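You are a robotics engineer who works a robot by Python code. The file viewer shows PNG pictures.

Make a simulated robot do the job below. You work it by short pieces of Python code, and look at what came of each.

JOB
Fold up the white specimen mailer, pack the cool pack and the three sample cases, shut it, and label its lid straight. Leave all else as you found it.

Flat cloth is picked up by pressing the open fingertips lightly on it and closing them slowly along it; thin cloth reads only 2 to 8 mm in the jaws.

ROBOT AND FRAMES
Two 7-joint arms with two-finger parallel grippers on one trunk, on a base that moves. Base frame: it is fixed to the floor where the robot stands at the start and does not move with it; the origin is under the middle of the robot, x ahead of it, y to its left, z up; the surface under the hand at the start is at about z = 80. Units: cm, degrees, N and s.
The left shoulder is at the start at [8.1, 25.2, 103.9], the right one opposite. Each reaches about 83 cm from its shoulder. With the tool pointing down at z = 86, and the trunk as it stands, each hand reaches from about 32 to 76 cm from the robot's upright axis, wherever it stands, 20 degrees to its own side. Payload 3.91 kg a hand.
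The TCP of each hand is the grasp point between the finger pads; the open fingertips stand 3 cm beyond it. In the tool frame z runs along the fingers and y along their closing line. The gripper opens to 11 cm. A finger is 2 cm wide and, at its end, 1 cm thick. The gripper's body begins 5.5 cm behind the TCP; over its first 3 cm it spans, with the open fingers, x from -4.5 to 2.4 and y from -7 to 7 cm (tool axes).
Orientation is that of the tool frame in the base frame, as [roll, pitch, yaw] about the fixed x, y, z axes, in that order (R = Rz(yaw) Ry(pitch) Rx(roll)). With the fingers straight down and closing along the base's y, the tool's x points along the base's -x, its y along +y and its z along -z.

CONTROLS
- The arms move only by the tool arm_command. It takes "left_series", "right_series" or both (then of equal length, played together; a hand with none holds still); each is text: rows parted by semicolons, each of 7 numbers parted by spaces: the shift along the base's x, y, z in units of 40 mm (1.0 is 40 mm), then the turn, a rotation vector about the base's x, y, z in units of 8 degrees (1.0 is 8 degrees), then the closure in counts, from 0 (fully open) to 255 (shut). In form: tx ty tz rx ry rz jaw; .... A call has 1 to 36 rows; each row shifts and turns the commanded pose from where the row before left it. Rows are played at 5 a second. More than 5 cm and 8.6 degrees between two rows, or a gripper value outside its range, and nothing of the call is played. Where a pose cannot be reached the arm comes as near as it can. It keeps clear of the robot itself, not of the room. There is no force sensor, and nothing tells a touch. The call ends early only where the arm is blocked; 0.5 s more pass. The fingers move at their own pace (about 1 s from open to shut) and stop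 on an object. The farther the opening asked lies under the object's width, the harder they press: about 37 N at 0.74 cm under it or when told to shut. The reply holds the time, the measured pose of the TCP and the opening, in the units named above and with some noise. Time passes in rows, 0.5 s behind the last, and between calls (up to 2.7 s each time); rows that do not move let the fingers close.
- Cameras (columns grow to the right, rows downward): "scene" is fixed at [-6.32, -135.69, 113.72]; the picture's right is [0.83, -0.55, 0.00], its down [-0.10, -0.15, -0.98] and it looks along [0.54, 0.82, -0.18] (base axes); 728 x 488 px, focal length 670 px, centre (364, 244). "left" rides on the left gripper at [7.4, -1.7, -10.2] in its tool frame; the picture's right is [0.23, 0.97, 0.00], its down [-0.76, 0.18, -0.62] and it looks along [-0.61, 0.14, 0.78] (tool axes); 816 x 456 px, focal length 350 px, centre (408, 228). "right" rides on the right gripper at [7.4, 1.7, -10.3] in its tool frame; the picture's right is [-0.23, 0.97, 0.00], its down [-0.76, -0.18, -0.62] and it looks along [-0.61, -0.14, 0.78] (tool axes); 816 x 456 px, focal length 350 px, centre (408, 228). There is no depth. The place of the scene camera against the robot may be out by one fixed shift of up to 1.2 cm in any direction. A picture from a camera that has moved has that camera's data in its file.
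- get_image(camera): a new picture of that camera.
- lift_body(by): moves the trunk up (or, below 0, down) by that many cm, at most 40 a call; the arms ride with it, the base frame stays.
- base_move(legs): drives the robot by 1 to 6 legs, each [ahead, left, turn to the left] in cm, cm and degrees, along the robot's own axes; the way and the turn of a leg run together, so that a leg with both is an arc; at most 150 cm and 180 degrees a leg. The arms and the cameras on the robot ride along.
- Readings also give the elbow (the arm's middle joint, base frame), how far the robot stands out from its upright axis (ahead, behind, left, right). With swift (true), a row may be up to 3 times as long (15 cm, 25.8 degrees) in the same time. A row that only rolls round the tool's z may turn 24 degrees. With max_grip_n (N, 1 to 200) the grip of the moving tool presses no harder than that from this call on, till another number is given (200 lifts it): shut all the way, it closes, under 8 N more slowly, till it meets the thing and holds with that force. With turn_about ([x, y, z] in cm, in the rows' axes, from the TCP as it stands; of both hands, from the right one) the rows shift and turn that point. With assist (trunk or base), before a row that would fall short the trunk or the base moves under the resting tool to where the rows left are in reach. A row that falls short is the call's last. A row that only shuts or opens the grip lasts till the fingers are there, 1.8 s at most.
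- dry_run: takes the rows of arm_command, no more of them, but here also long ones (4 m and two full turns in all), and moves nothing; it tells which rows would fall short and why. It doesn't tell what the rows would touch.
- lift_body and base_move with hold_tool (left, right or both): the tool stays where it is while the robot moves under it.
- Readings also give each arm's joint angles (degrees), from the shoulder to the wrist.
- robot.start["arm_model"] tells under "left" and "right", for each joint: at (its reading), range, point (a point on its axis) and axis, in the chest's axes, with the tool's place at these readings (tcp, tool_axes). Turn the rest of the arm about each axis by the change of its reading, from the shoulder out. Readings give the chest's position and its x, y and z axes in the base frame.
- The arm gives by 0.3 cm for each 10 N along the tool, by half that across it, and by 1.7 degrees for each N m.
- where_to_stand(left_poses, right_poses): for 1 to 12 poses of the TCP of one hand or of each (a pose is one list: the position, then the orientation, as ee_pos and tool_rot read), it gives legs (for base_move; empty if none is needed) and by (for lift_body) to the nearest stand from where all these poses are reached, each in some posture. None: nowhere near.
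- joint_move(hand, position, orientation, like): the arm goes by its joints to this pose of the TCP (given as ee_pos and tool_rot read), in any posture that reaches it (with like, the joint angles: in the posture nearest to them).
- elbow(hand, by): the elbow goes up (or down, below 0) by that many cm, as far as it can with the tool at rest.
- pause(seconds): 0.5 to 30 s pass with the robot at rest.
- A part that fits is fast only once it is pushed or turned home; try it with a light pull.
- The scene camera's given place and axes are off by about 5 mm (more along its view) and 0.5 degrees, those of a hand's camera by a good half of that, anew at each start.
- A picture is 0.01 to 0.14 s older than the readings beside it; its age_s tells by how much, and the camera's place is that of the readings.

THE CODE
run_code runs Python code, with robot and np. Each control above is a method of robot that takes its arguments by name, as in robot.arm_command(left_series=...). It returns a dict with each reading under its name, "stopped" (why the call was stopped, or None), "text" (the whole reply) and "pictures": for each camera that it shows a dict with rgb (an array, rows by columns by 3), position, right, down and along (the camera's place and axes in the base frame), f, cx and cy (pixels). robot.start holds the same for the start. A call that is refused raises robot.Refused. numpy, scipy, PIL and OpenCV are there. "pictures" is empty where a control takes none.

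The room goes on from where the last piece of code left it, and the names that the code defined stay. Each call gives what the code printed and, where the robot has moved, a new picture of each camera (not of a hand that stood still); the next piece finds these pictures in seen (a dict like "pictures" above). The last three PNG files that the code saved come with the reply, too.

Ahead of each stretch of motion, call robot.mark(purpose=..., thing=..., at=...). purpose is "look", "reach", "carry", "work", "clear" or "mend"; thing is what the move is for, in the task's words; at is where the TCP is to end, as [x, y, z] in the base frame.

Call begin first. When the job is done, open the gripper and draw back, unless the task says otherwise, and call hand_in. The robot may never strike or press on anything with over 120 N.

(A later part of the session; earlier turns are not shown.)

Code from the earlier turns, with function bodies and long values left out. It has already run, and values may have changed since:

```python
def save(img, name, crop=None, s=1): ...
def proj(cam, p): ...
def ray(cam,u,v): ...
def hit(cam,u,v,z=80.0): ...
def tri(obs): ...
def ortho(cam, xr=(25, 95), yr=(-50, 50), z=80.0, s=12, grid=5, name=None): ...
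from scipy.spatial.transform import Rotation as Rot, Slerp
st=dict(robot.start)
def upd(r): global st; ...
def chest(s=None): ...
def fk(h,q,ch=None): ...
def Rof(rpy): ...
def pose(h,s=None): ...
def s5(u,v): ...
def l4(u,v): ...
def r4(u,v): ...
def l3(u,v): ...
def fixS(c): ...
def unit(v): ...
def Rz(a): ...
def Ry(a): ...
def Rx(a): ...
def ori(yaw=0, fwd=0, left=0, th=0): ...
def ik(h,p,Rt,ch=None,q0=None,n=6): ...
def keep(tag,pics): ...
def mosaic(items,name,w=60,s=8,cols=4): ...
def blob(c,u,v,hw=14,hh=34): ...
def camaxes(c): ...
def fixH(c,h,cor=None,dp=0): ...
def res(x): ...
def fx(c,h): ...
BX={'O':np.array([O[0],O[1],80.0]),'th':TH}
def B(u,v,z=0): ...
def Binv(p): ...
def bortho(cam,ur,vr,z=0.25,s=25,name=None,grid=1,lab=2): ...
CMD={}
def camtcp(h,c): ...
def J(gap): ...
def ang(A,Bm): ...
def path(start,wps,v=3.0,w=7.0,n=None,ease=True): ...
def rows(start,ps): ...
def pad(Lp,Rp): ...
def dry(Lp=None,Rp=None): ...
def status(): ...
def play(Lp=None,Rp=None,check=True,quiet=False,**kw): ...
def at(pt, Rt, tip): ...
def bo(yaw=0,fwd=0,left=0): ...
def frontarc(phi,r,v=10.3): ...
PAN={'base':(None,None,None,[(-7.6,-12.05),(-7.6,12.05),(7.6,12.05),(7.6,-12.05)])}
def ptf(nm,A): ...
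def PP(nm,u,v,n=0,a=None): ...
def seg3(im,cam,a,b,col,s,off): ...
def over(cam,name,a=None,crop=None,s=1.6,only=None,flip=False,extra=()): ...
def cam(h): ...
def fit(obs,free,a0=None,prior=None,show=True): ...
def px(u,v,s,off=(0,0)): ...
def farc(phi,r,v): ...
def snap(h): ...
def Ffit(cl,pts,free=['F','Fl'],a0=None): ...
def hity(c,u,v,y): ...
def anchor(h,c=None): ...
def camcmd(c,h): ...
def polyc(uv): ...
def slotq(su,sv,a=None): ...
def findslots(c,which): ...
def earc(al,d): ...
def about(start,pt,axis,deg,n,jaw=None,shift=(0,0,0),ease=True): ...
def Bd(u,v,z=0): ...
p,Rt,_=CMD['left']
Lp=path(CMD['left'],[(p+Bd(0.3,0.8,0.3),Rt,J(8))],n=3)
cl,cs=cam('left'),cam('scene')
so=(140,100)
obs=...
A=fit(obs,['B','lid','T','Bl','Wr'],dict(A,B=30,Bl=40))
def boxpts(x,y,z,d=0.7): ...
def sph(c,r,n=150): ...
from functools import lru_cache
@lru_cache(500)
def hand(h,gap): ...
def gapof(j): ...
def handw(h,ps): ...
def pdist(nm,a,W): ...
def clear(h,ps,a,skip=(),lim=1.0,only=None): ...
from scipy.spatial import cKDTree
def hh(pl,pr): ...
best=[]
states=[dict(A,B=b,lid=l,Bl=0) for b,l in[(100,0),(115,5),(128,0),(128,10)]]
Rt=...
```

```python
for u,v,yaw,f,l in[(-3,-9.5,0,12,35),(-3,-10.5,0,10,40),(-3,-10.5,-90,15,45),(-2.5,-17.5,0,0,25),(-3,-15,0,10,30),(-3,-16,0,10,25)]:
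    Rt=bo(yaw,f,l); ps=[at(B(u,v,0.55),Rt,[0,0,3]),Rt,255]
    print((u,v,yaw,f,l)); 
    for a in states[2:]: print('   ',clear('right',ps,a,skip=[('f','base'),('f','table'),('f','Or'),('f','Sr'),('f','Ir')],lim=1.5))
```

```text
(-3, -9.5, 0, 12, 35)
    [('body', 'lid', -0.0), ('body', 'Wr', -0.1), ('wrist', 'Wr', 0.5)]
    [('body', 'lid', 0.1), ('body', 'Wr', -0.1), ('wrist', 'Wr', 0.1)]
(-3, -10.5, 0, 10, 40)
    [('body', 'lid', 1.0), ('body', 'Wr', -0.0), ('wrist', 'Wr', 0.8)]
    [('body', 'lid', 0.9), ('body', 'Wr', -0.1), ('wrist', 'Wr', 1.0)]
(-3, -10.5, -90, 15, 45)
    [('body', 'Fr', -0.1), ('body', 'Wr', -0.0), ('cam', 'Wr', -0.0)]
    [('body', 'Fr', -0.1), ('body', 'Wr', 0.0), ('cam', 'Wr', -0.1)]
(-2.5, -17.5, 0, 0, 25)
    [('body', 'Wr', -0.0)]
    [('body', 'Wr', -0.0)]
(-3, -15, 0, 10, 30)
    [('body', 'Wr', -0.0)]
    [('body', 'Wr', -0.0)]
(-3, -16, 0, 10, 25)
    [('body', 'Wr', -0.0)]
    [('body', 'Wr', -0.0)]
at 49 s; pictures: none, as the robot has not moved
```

```python
def earpose(wall,s,th,be,lam=40,a=3.6,b=3.9,cs=1,back=0,jaw=255,side=0,dz=0):
    """pinch of an ear; wall +1 back, -1 front; s +1 left, -1 right"""
    t,be,lam=np.radians([th,be,lam])
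    w=np.array([wall*np.cos(t),0,np.sin(t)]); n=np.array([-wall*np.sin(t),0,np.cos(t)])
    e=np.cos(be)*np.array([0,s,0])+np.sin(be)*n; m=-np.sin(be)*np.array([0,s,0])+np.cos(be)*n
    z=-(np.cos(lam)*e+np.sin(lam)*w); x=cs*(-np.sin(lam)*e+np.cos(lam)*w); y=np.cross(z,x)
    Rt=Rz(BX['th'])@np.stack([x,y,z],1)
    tip=np.array([wall*7.6,s*11.7,0.075+dz])+a*e+b*w-back*z+side*m
    return [at(B(*tip),Rt,[0,0,3]),Rt,jaw]
def seq(f,vals,n):
    """rows along a parameter path (list of tuples), eased"""
    V=np.array(vals,float); d=np.r_[0,np.cumsum(np.maximum(np.abs(np.diff(V,axis=0)).max(1),1e-6))]
    vel=np.minimum(1,np.minimum(np.arange(n)+1,n-np.arange(n))/2.0); s=np.cumsum(vel)/vel.sum()*d[-1]
    return [f(*[np.interp(k,d,V[:,j]) for j in range(V.shape[1])]) for k in s]
EL=lambda th,be,**k: earpose(1,1,th,be,**k)
ER=lambda th,be,**k: earpose(1,-1,th,be,cs=-1,**k)
p1=EL(21.6,52,back=5.5,jaw=J(5)); p2=EL(21.6,52,jaw=J(4))
mid=[(CMD['left'][0]+Bd(1.5,1.2,3.5)),bo(180,35,-5),J(7)]
La=path(CMD['left'],[mid,p1],w=7.5); La+=path(La[-1],[p2],n=4); La+=[EL(21.6,52)]
Lb=seq(EL,[(21.6,52),(80,52)],11)
Lc=seq(EL,[(80,52),(84,0),(127,0)],18)
Ld=seq(EL,[(127,0),(80,0),(62,30),(60,132)],30)
print(len(La),dry(La+Lb+Lc+Ld))
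for i,ps in enumerate(La): 
    c=clear('left',ps,A,skip=[('f','Bl')]); 
    if c or hh(ps,CMD['right'])<2: print(i,c,hh(ps,CMD['right']))
for th,be in[(50,52),(80,52),(84,0),(105,0),(127,0),(62,60),(60,100),(60,132)]:
    a=dict(A,B=th,Bl=be,Br=0); print(th,be,clear('left',EL(th,be),a,skip=[('f','Bl')],lim=1.5),'R',clear('right',ER(th,0),a,skip=[('f','Br')],lim=1.5),hh(EL(th,be),ER(th,0)),hh(EL(th,be),CMD['right']))
for be in(60,100,132):
    a=dict(A,B=60,Bl=60,Br=be); print(be,clear('right',ER(60,be),a,skip=[('f','Br')],lim=1.5),hh(EL(60,60),ER(60,be)))
q1=ER(80,0,back=5.5,jaw=J(4))
Ra=path(CMD['right'],[(B(0.5,-6,9),bo(10,10,15),230),(B(2,-17,13),bo(55,5,35),200),q1],w=7.5); Ra+=path(Ra[-1],[ER(80,0,jaw=J(3))],n=4)
print(len(Ra),dry(None,Ra+seq(ER,[(80,0),(127,0),(60,0),(60,132)],30)))
for i,ps in enumerate(Ra): 
    c=clear('right',ps,dict(A,B=80,Bl=52),skip=[('f','Br'),('f','base'),('f','table')]); 
    if c: print(i,c)
```

```text
18 every row is in reach
50 52 [] R [] 27.7 13.7
80 52 [] R [] 27.7 12.9
84 0 [] R [] 29.3 15.5
105 0 [] R [] 29.3 15.4
127 0 [('body', 'Il', 1.4)] R [] 29.3 15.4
62 60 [] R [] 27.3 11.8
60 100 [] R [] 21.5 2.9
60 132 [] R [] 13.5 0.1
60 [] 22.0
100 [] 15.5
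132 [] 5.2
18 every row is in reach
at 49 s; pictures: scene
```

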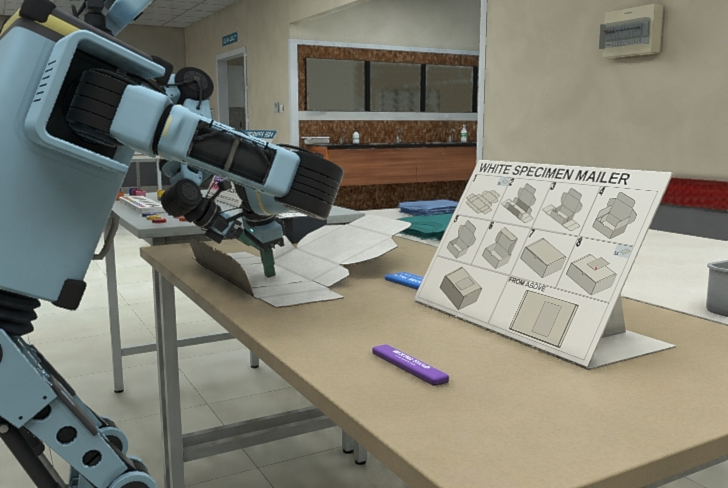

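```python
robot.mark(purpose='reach',thing='white specimen mailer: back-left ear',at=La[-1][0].round(1).tolist())
play(La)
over(snap('left'),'a.png')
print(st['left_finger_gap'])
if 0.08<st['left_finger_gap']<0.5:
    robot.mark(purpose='work',thing='white specimen mailer: raise the back wall by its ear',at=Lb[-1][0].round(1).tolist())
    play(Lb); A.update(B=80,Bl=52)
    over(snap('scene'),'c.png',crop=(140,100,430,320),s=4.5)
```

```text
left box [11.72 15.17  6.7 ] err [ 0.4  -0.19  0.16] rot [ 1.   1.1 -1.4] gap 0.2 q [111.2, 25.0, -111.1, 61.1, -44.3, 79.0, -0.1] elb [51.7, 36.68, 112.72]
right box [ 0.96 -4.01  3.42] err [0.08 0.01 1.03] rot [ 0.2 -0.2  0.3] gap 0.0 q [91.3, 27.3, -89.8, 115.0, 54.0, -79.2, 92.3] elb [48.64, -37.76, 103.38]
t 53.9 chest [18.72, -0.07, 116.51]
0.2
left box [ 4.21 15.19  6.97] err [ 0.16 -0.15  0.35] rot [ 0.9  1.1 -0. ] gap 0.2 q [114.9, 53.1, -118.3, 123.4, -138.2, 32.7, 56.9] elb [43.09, 50.24, 113.92]
right box [ 0.97 -4.    3.42] err [0.09 0.01 1.03] rot [ 0.2 -0.3  0.3] gap 0.0 q [91.3, 27.3, -89.8, 115.0, 54.0, -79.2, 92.3] elb [48.64, -37.76, 103.38]
t 56.5 chest [18.73, -0.09, 116.47]
at 57 s; pictures: scene, left, a.png, c.png
```

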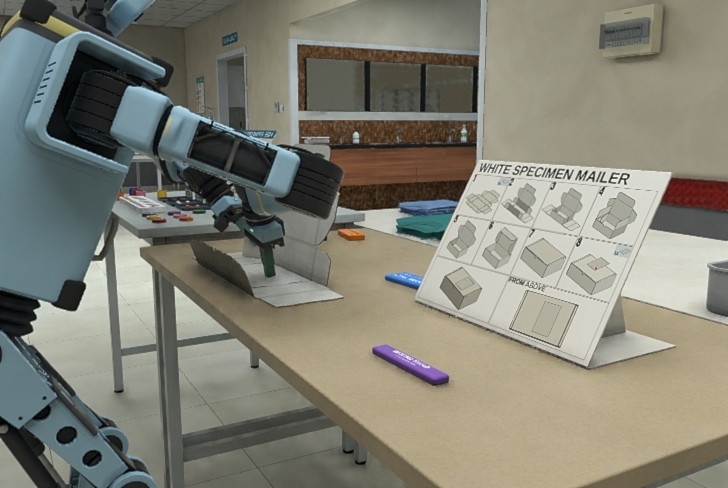

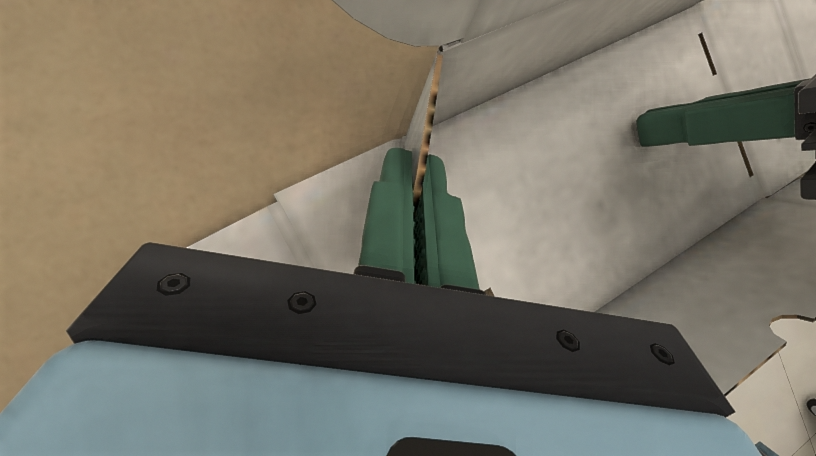

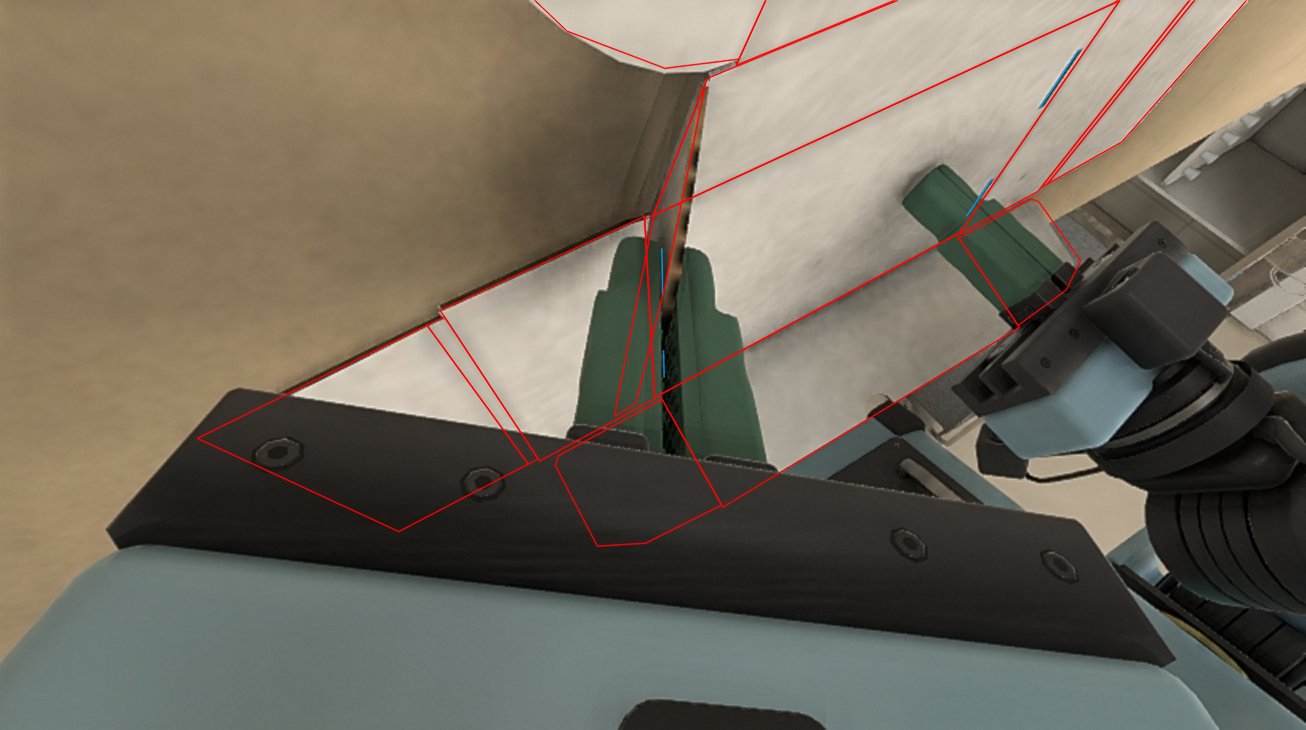

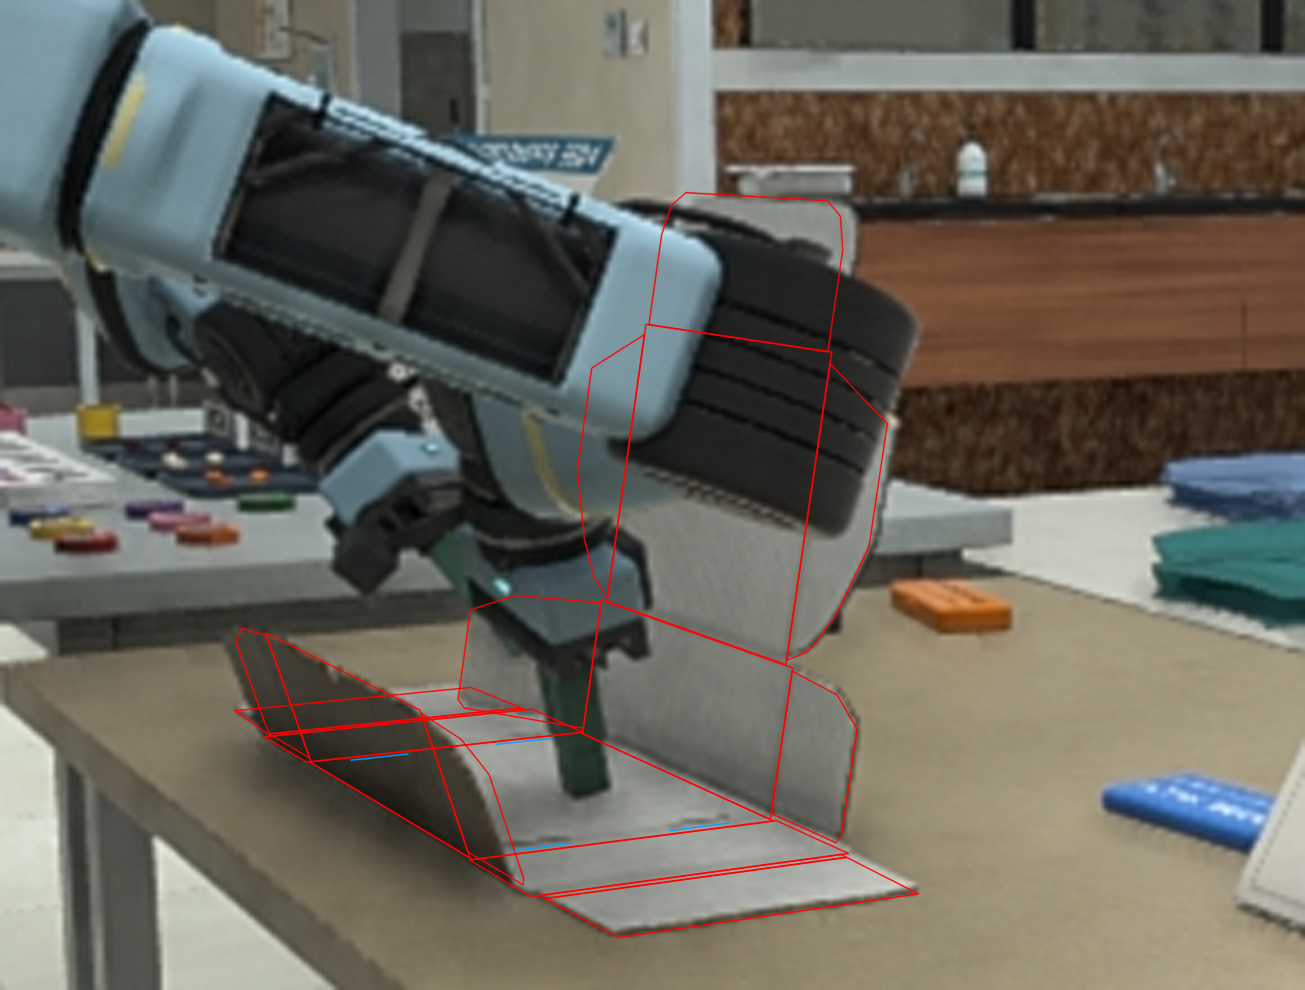

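```python
keep('b80',seen)
q1=ER(79,0,back=5.5,jaw=J(4))
Ra=path(CMD['right'],[(B(0.8,-5,7.5),bo(5,11,12),240),(B(2,-17,13),bo(55,5,35),200),q1],w=7.5)
robot.mark(purpose='reach',thing='white specimen mailer: back-right ear',at=ER(79,0)[0].round(1).tolist())
play(None,Ra)
A['B']=79
over(snap('right'),'b.png'); over(snap('left'),'a.png'); over(snap('scene'),'c.png',crop=(140,100,430,320),s=4.5)
```

```text
left box [ 4.21 15.18  6.98] err [ 0.16 -0.16  0.36] rot [ 0.9  1.2 -0.1] gap 0.2 q [114.4, 52.9, -118.4, 123.1, -138.3, 32.3, 56.8] elb [43.15, 50.06, 114.58]
right box [  9.34 -21.78   9.32] err [-0.05  0.03  0.05] rot [ 0.  -0.   0.2] gap 4.0 q [85.6, 56.5, -74.3, 91.2, 124.5, -63.2, -64.4] elb [39.0, -51.38, 106.41]
t 60.1 chest [18.76, -0.14, 116.66]
at 60 s; pictures: scene, right, b.png, a.png, c.png
```

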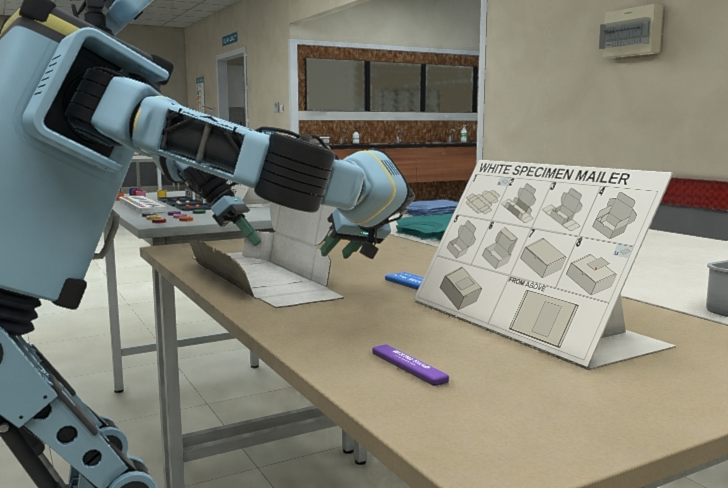

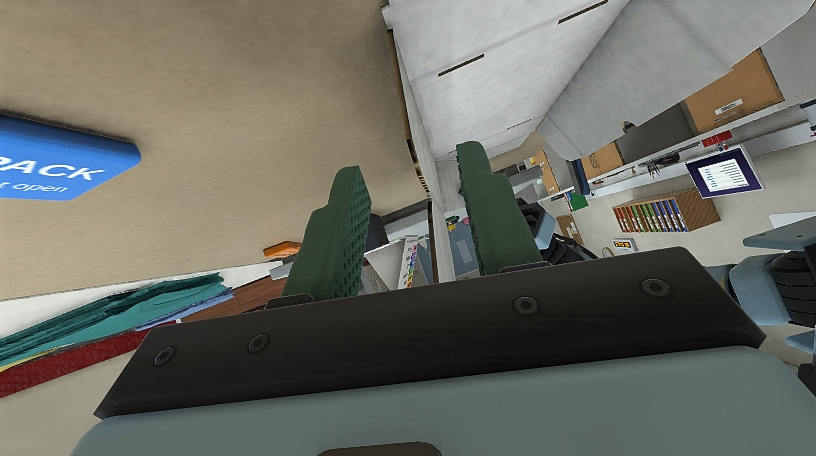

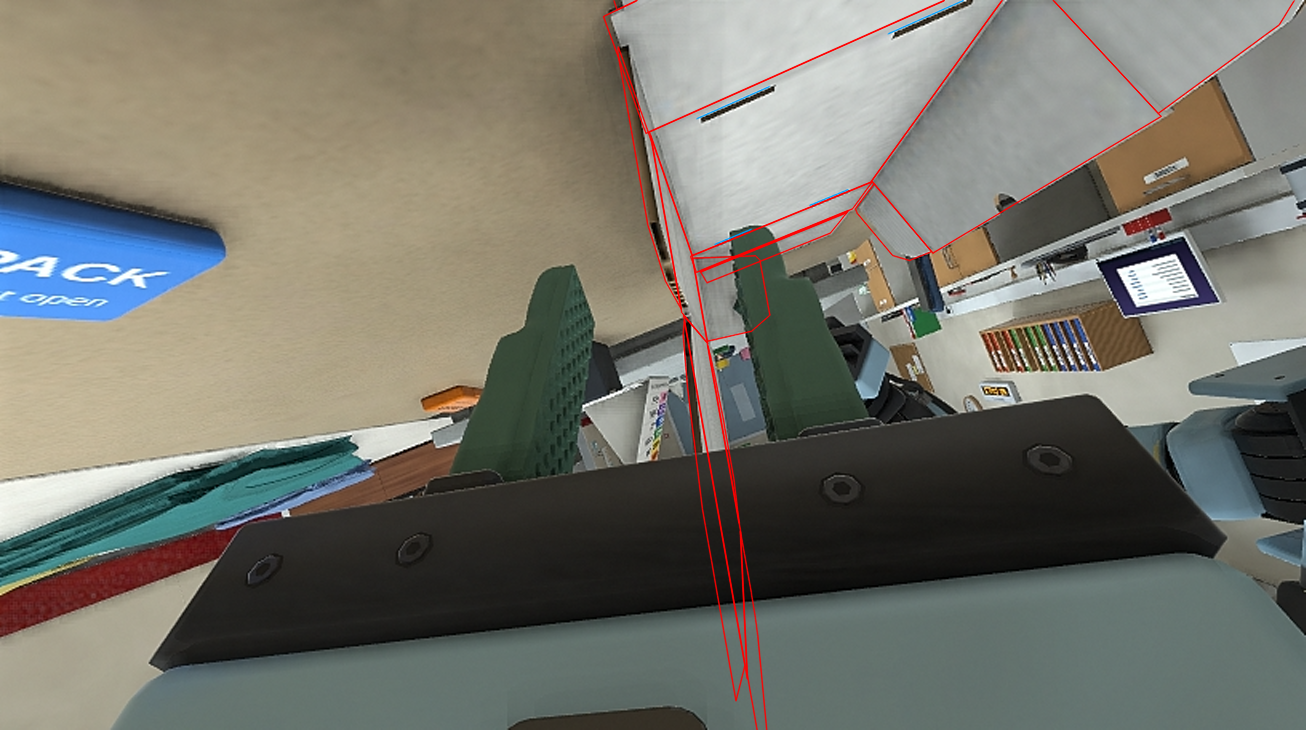

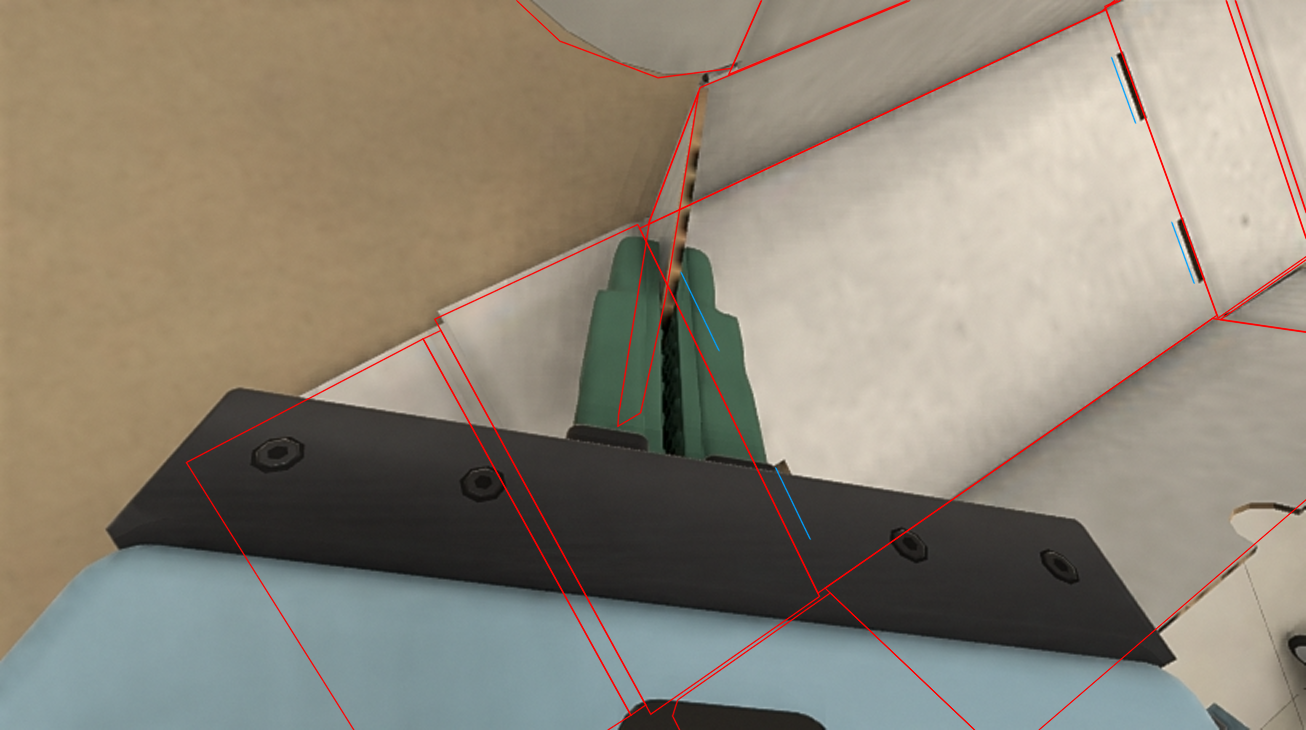

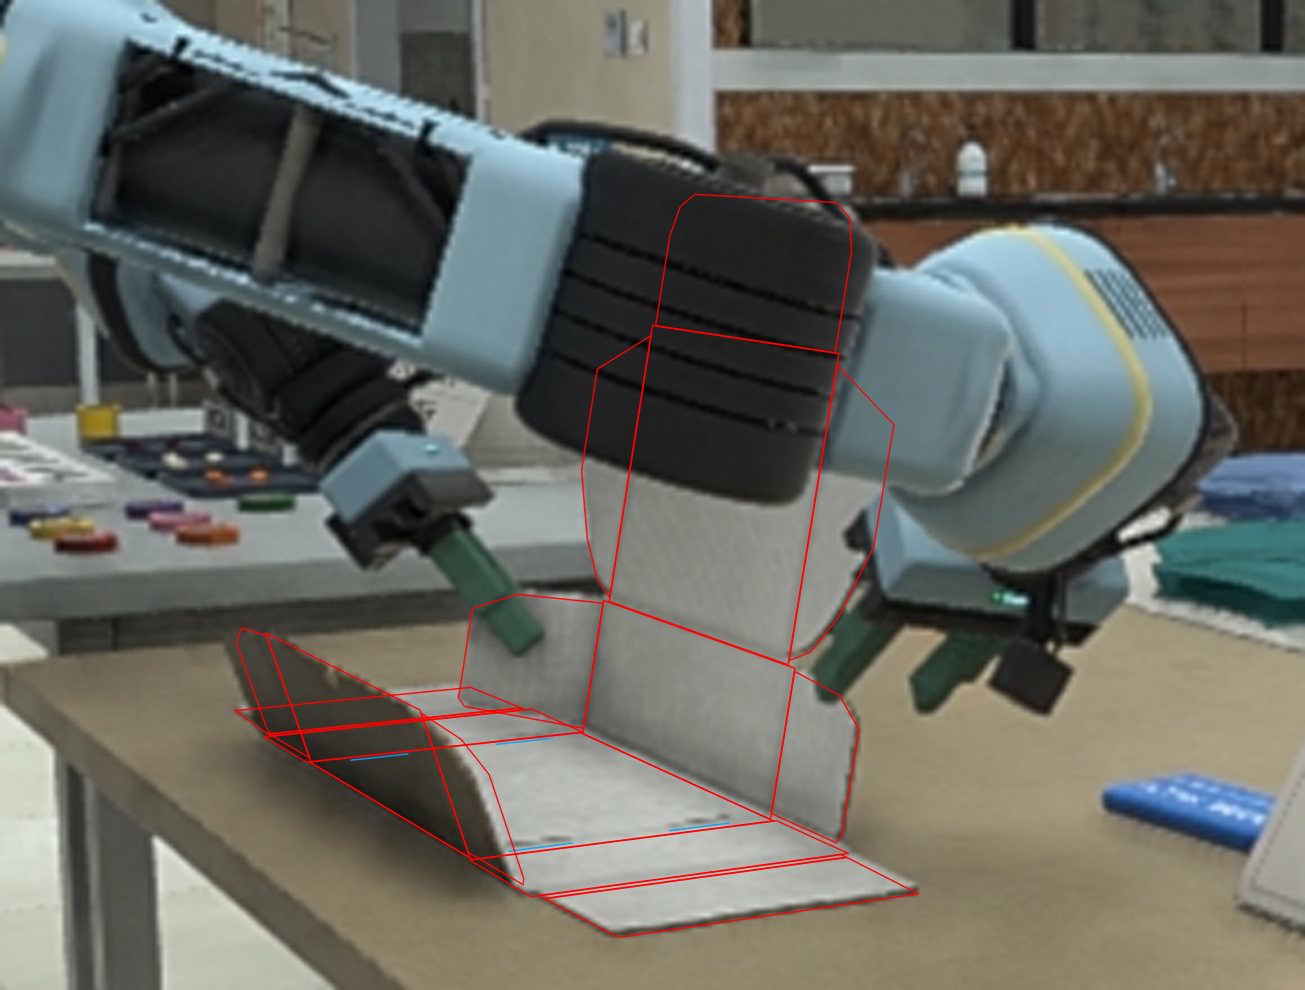

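```python
def reanchor(h):
    p,Rm=anchor(h); print('  rot',np.degrees(Rot.from_matrix(Rm@CMD[h][1].T).as_rotvec()).round(2)); CMD[h][0]=p; CMD[h][1]=Rm
Ra=path(CMD['right'],[ER(79,0,jaw=J(2.5),side=0.05)],n=5)+[ER(79,0,side=0.05)]
robot.mark(purpose='reach',thing='white specimen mailer: back-right ear',at=Ra[-1][0].round(1).tolist())
play(None,Ra)
reanchor('left')
def wtf(nm,a):
    Rm,t=ptf(nm,dict(a,dz=-0.075)); return Rz(BX['th'])@Rm,B(*t)
def follower(h,nm,a0):
    R0,t0=wtf(nm,a0); p,Rt,j=CMD[h]; pl=R0.T@(p-t0); Rl=R0.T@Rt
    print(h,'in panel',pl.round(2),'pad normal',Rl[:,1].round(3))
    def f(dz=0,**k):
        R1,t1=wtf(nm,dict(a0,**k)); return [R1@pl+t1+[0,0,dz],R1@Rl,j]
    return f
for be in(52,53,54): FL=follower('left','Bl',dict(A,B=79,Bl=be))
FR=follower('right','Br',dict(A,B=79,Br=0))
```

```text
left box [ 4.21 15.18  6.98] err [ 0.16 -0.16  0.36] rot [ 0.9  1.2 -0.2] gap 0.2 q [114.4, 52.9, -118.4, 123.0, -138.3, 32.3, 56.8] elb [43.15, 50.06, 114.58]
right box [  8.66 -17.59   5.71] err [-0.    0.01 -0.1 ] rot [ 0.1 -0.2  0.3] gap 0.21 q [82.5, 51.7, -75.5, 91.4, 120.4, -57.7, -62.5] elb [40.22, -49.44, 104.42]
t 62.2 chest [18.76, -0.14, 116.66]
left reading [61.52 14.75 86.98] cam [61.71 14.64 87.04] fk [61.7  14.7  86.93] old [61.36 14.91 86.62]
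  rot [ 0.86  1.23 -0.19]
left in panel [13.76 17.38  0.08] pad normal [-0.008  0.001  1.   ]
left in panel [13.76 17.38 -0.02] pad normal [-0.008  0.018  1.   ]
left in panel [13.76 17.38 -0.12] pad normal [-0.008  0.036  0.999]
right in panel [ 13.43 -17.6    0.05] pad normal [ 0. -0.  1.]
at 62 s; pictures: scene, right
```

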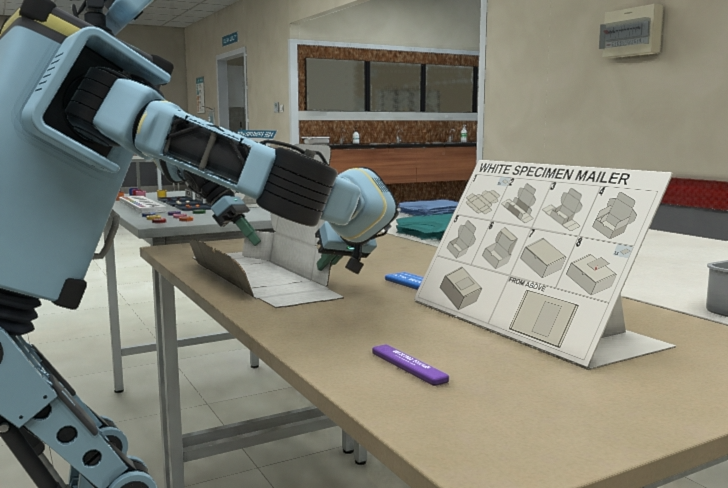

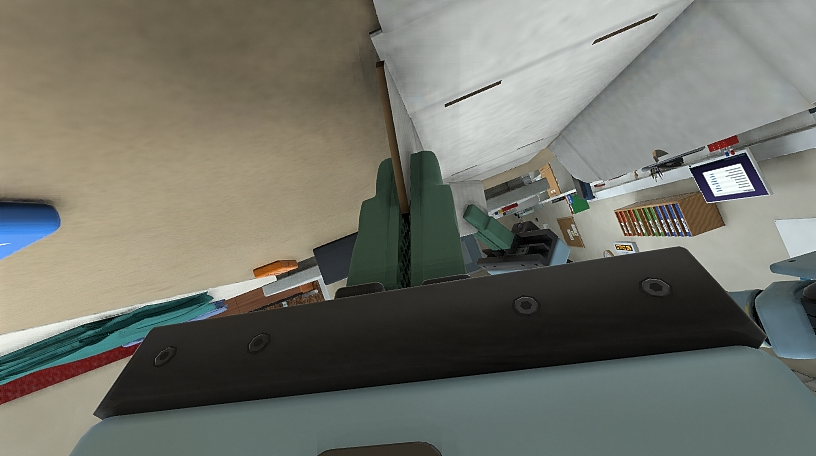

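```python
FL=follower('left','Bl',dict(A,B=79,Bl=52.3))
vals=[(79,52.3),(84,12),(90,0),(126,0)]
Lp=seq(lambda t,b:FL(B=t,Bl=b),vals,19); Rp=seq(lambda t,b:FR(B=t),vals,19)
robot.mark(purpose='work',thing='white specimen mailer: crease the back wall past square',at=Lp[-1][0].round(1).tolist())
play(Lp,Rp); A.update(B=126,Bl=0)
over(snap('right'),'b.png'); over(snap('left'),'a.png'); over(snap('scene'),'c.png',crop=(140,100,430,320),s=4.5)
```

```text
left in panel [13.76 17.38  0.05] pad normal [-0.008  0.006  1.   ]
left box [ 3.99 17.62  5.11] err [0.07 0.24 0.08] rot [-0.2 -0.7  0.7] gap 0.2 q [91.0, 62.6, -99.7, 112.5, -68.5, 11.9, -94.4] elb [37.3, 53.36, 107.94]
right box [  4.25 -17.73   4.88] err [ 0.11 -0.14  0.12] rot [-0.2 -0.5 -0. ] gap 0.21 q [71.2, 65.8, -79.5, 118.4, 75.0, -14.7, -60.8] elb [32.82, -54.37, 105.06]
t 66.5 chest [18.75, -0.04, 116.62]
at 66 s; pictures: scene, right, left, b.png, a.png, c.png
```

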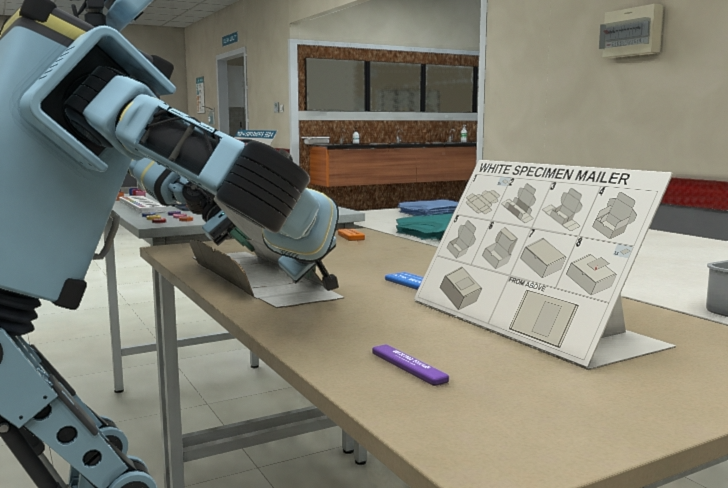

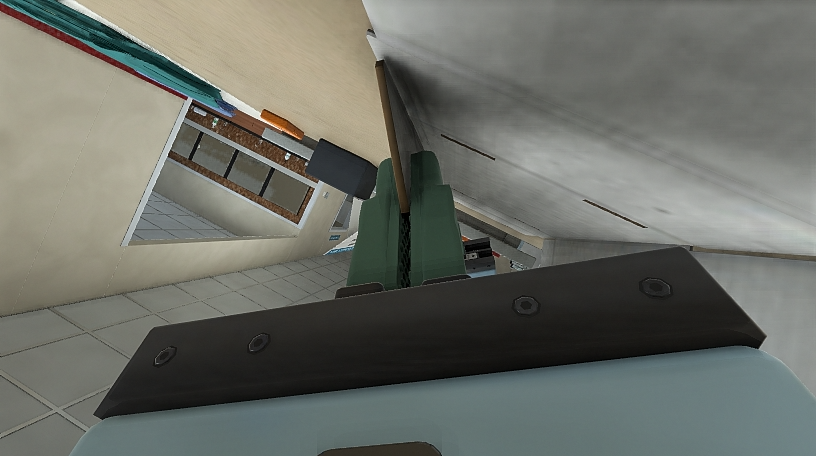

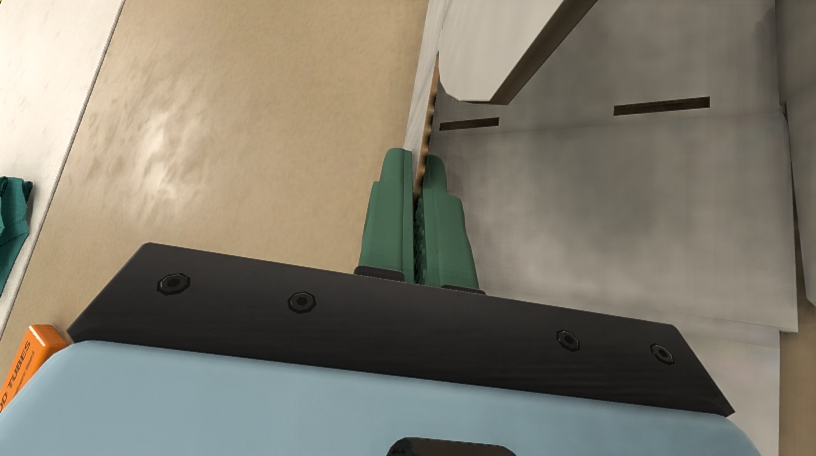

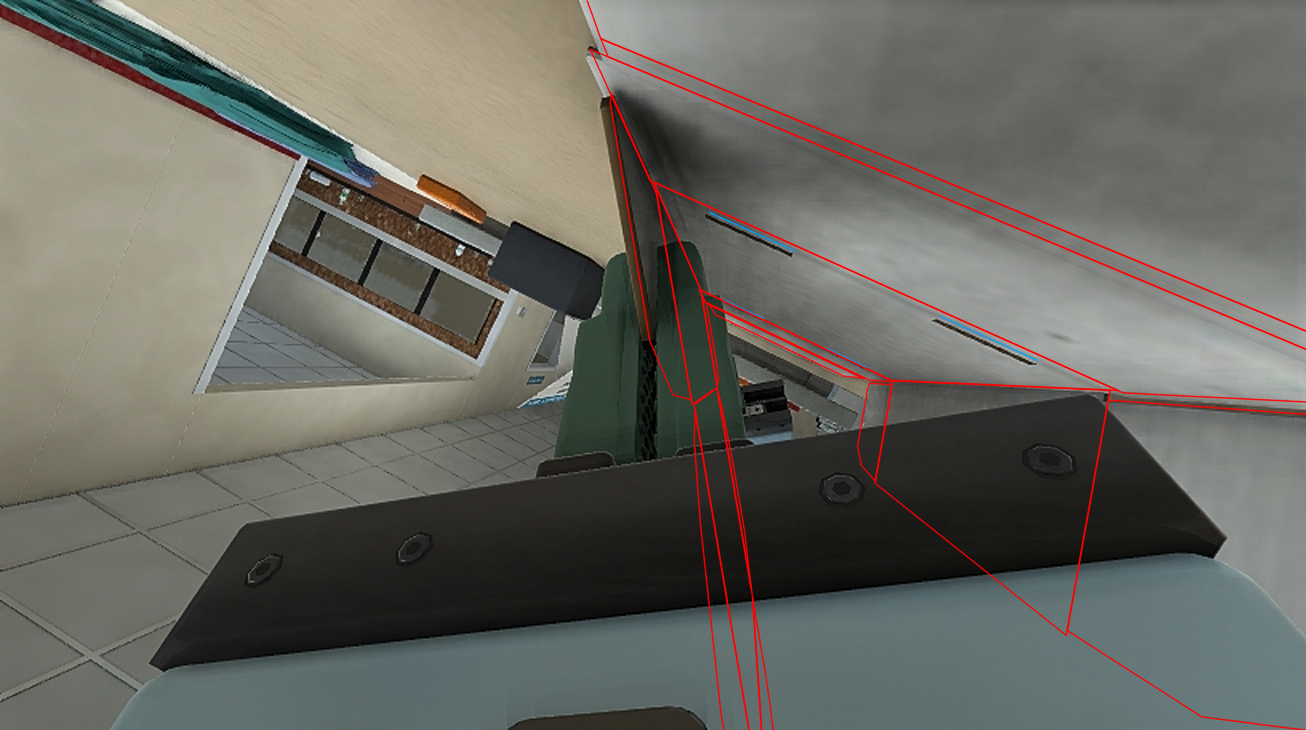

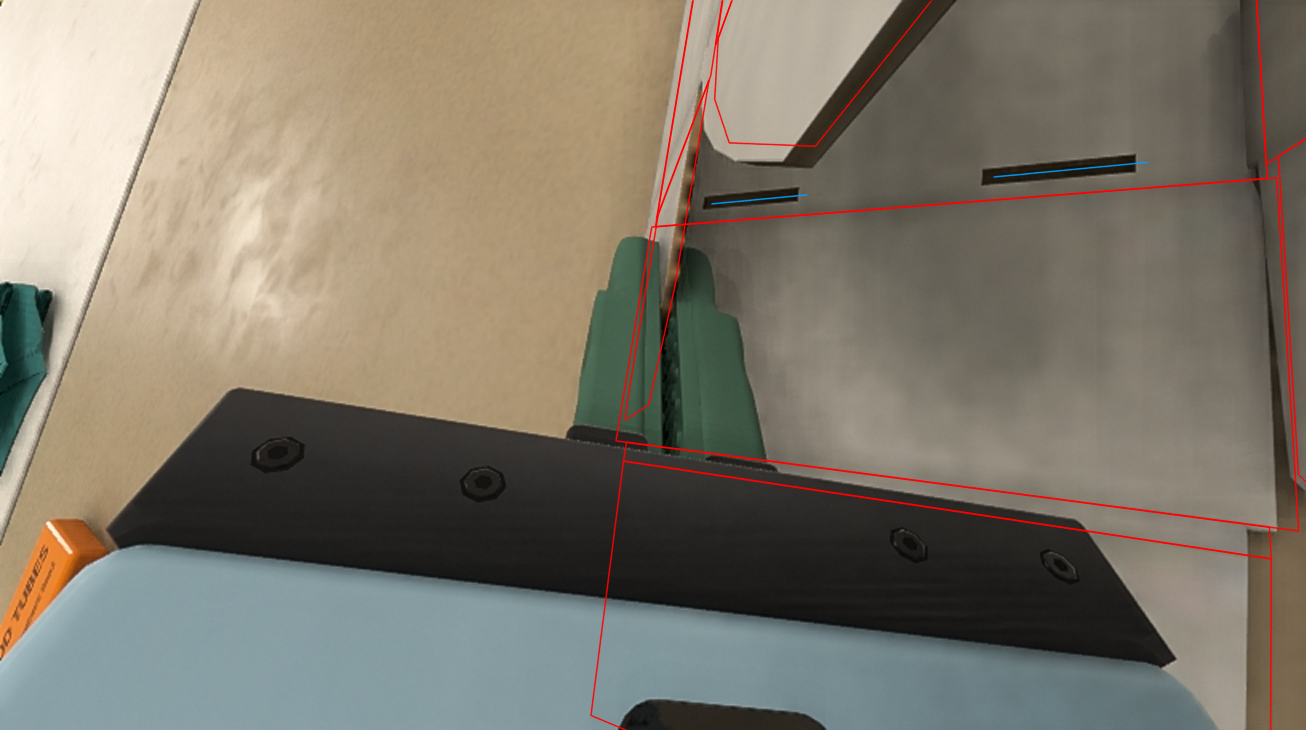

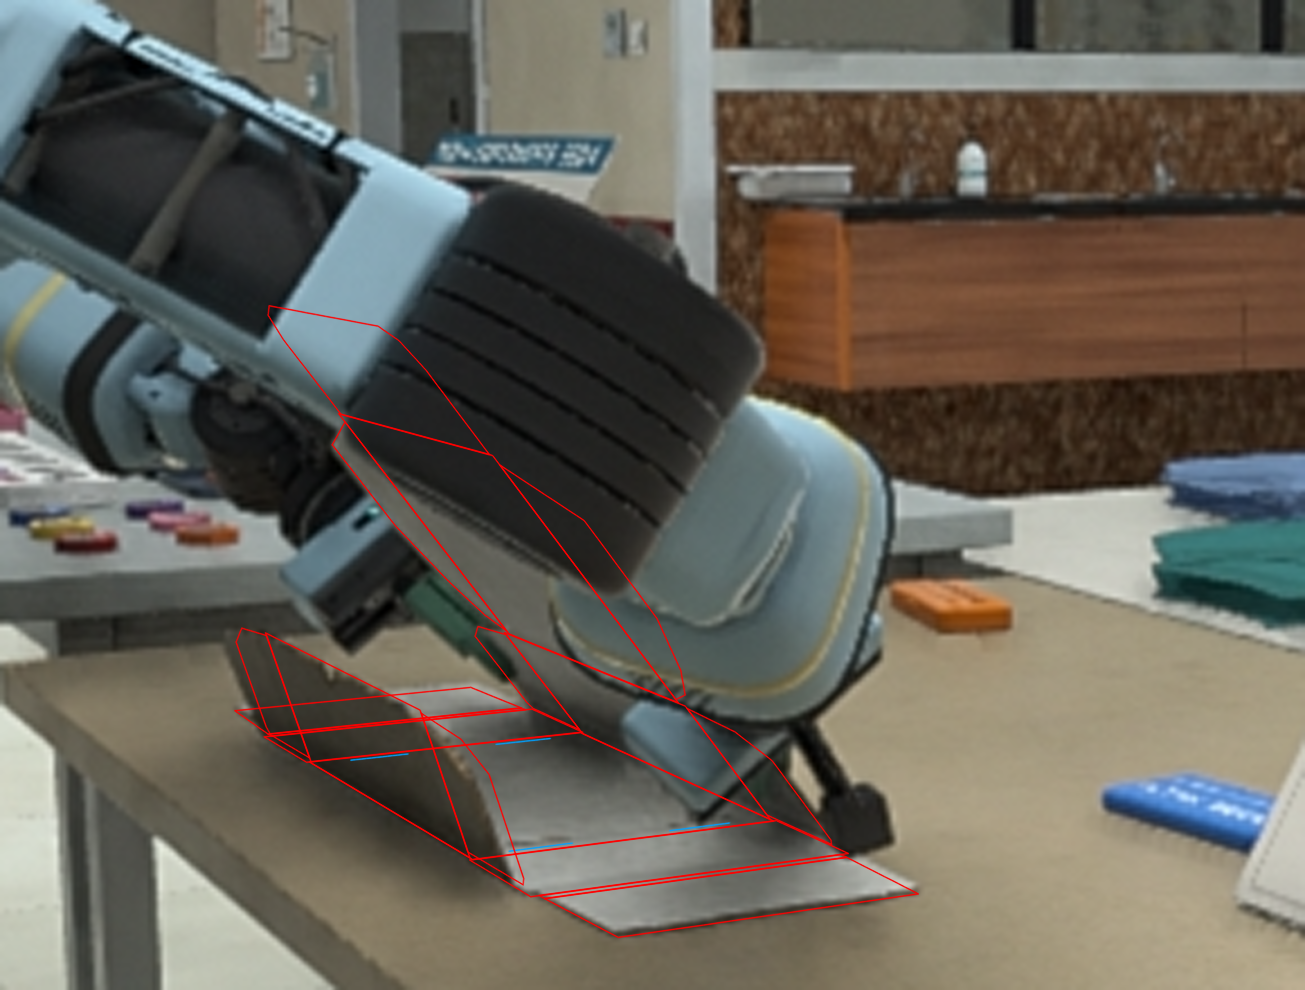

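```python
keep('b126',seen)
v1=[(126,0),(88,0),(68,25),(64,135)]
Lp=seq(lambda t,b:FL(B=t,Bl=b),v1,31); Rp=seq(lambda t,b:FR(B=t),v1,31)
Lp+=[Lp[-1]]*3; Rp+=[Rp[-1]]*3
v2=[(135,0),(90,35),(60,80),(60,135)]
L2_=seq(lambda l,r_:FL(B=64,Bl=l),v2,22); R2_=seq(lambda l,r_:FR(B=64,Br=r_),v2,22)
print([hh(a,b) for a,b in zip(L2_,R2_)][::2])
print(clear('left',Lp[-1],dict(A,B=64,Bl=135),skip=[('f','Bl')]),clear('right',R2_[-1],dict(A,B=64,Br=135,Bl=60),skip=[('f','Br')]))
print(dry(Lp+L2_,Rp+R2_))
robot.pause(seconds=1.5)
robot.mark(purpose='work',thing='white specimen mailer: crease the back-left ear',at=Lp[-1][0].round(1).tolist())
play(Lp,Rp); A.update(B=64,Bl=135)
over(snap('scene'),'c.png',crop=(140,100,430,320),s=4.5)
```

```text
[13.4, 16.5, 19.5, 20.7, 20.0, 19.4, 18.9, 17.3, 14.3, 9.5, 5.0]
[] []
every row is in reach
left box [6.93 7.46 7.54] err [ 0.19 -0.2   0.19] rot [ 0.1 -0.3  0.1] gap 0.2 q [117.1, 3.8, -115.5, 90.1, -103.1, 96.0, 121.2] elb [54.25, 24.48, 116.07]
right box [ 10.06 -17.58   5.32] err [-0.04  0.02 -0.02] rot [ 0.5 -0.1 -0.3] gap 0.21 q [85.7, 45.1, -78.2, 77.6, 129.4, -69.4, -59.6] elb [43.39, -46.78, 103.8]
t 74.8 chest [18.66, -0.13, 116.76]
at 75 s; pictures: scene, right, left, c.png
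```

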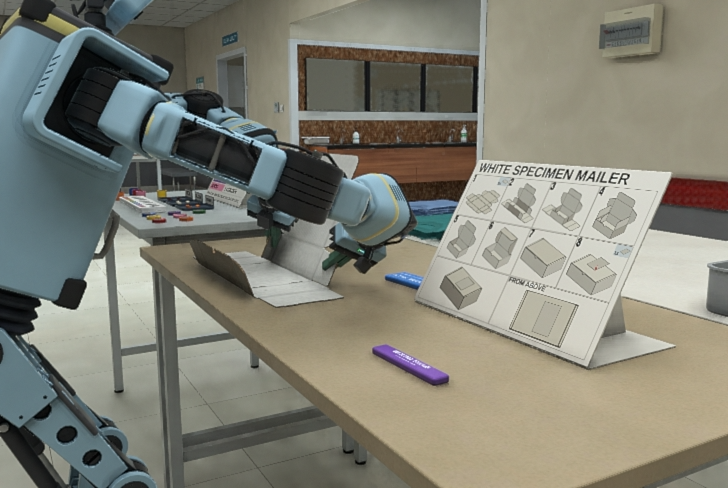

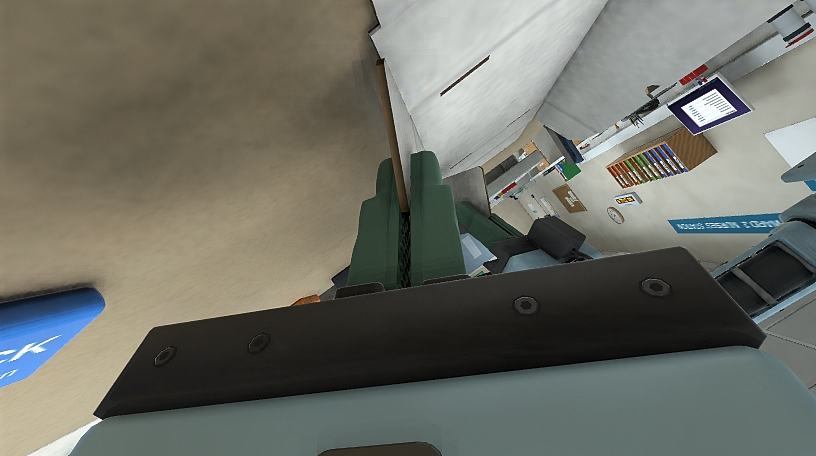

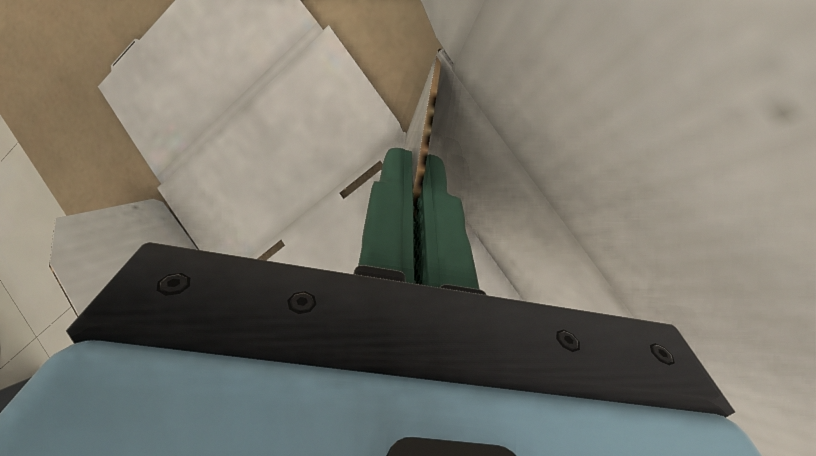

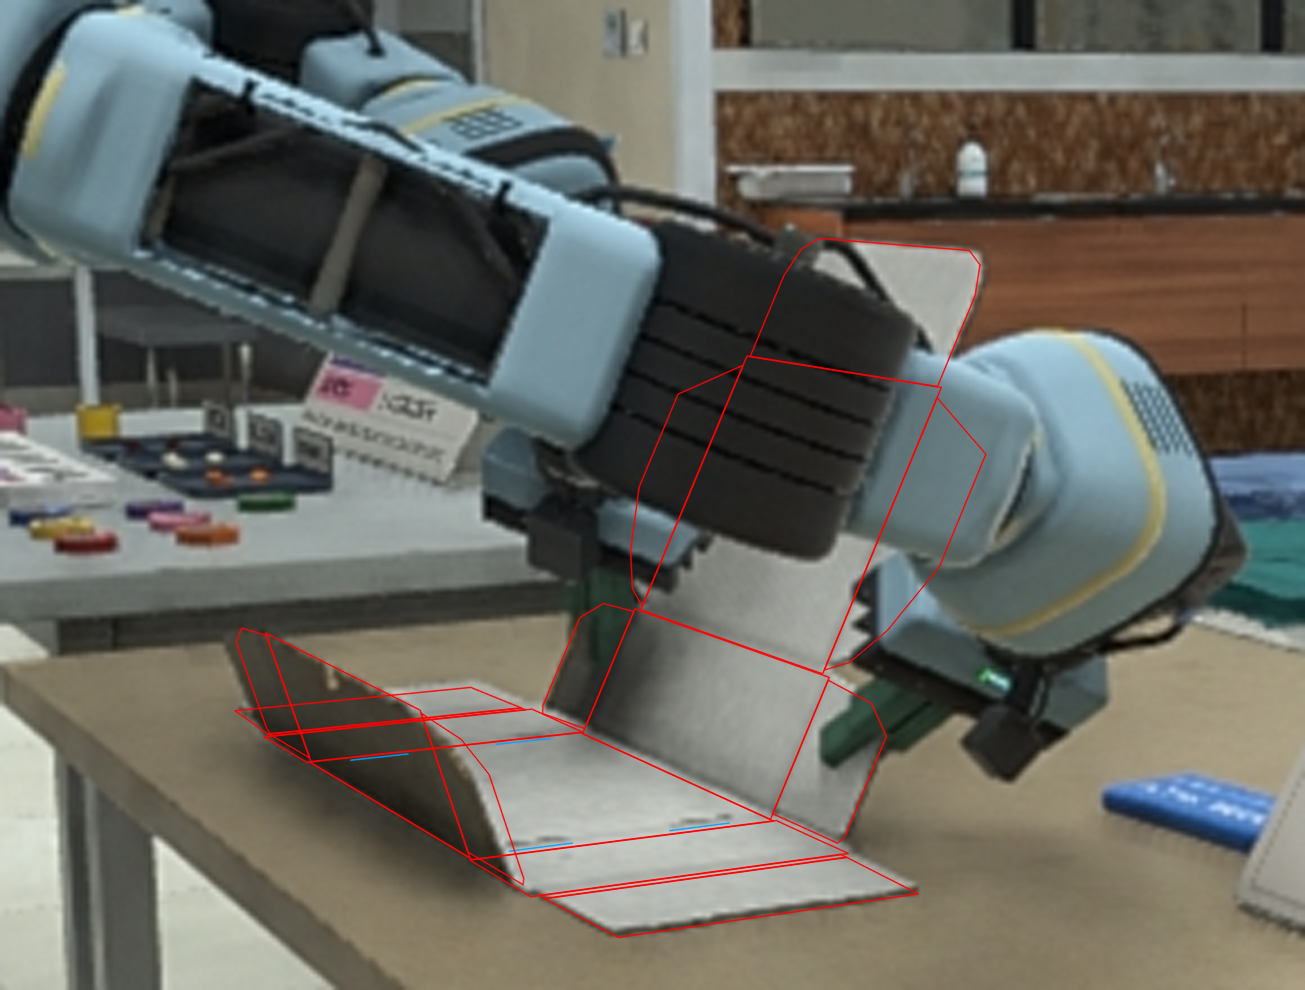

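```python
robot.mark(purpose='work',thing='white specimen mailer: crease the back-right ear',at=R2_[-1][0].round(1).tolist())
L2_+=[L2_[-1]]*5; R2_+=[R2_[-1]]*5
v3=[(60,135),(62,100),(74,76)]
L3_=seq(lambda l,r_:FL(B=64,Bl=l),v3,9); R3_=seq(lambda l,r_:FR(B=64,Br=r_),v3,9)
play(L2_+L3_,R2_+R3_)
robot.mark(purpose='clear',thing='white specimen mailer: back ears',at=CMD['left'][0].round(1).tolist())
def backoff(h,d,gap,n=4):
    p,Rt,j=CMD[h]; return [[p,Rt,J(gap)]]+path([p,Rt,J(gap)],[(p-Rt[:,2]*d,Rt,J(gap))],n=n)
play(backoff('left',5,4),backoff('right',5,4))
A.update(B=64,Bl=74,Br=76)
over(snap('right'),'b.png'); over(snap('left'),'a.png'); over(snap('scene'),'c.png',crop=(140,100,430,320),s=4.5)
```

```text
left box [ 5.46 13.47  8.16] err [0.09 0.25 0.15] rot [-0.1 -0.2 -0.1] gap 0.2 q [121.9, 39.8, -118.6, 119.2, -120.7, 50.9, 75.1] elb [47.85, 44.53, 117.95]
right box [  4.96 -13.26   7.97] err [-0.05 -0.18  0.14] rot [ 0.2 -0.6 -0.1] gap 0.21 q [110.8, 42.6, -107.0, 124.4, 51.3, -65.0, 84.9] elb [46.72, -45.67, 113.33]
t 82.3 chest [18.64, -0.13, 116.78]
left box [ 3.56 14.11 12.42] err [ 0.02 -0.15 -0.12] rot [ 0.7 -0.2 -0.1] gap 4.01 q [128.6, 43.3, -117.7, 125.9, -115.3, 54.8, 74.3] elb [46.46, 46.11, 120.6]
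right box [  3.25 -14.03  12.48] err [ 0.18 -0.04  0.13] rot [-0.1  0.1 -0.2] gap 4.02 q [117.3, 45.6, -105.3, 131.0, 58.1, -68.8, 85.0] elb [46.04, -47.41, 115.71]
t 84.7 chest [18.83, -0.03, 116.46]
at 85 s; pictures: scene, right, left, b.png, a.png, c.png
```

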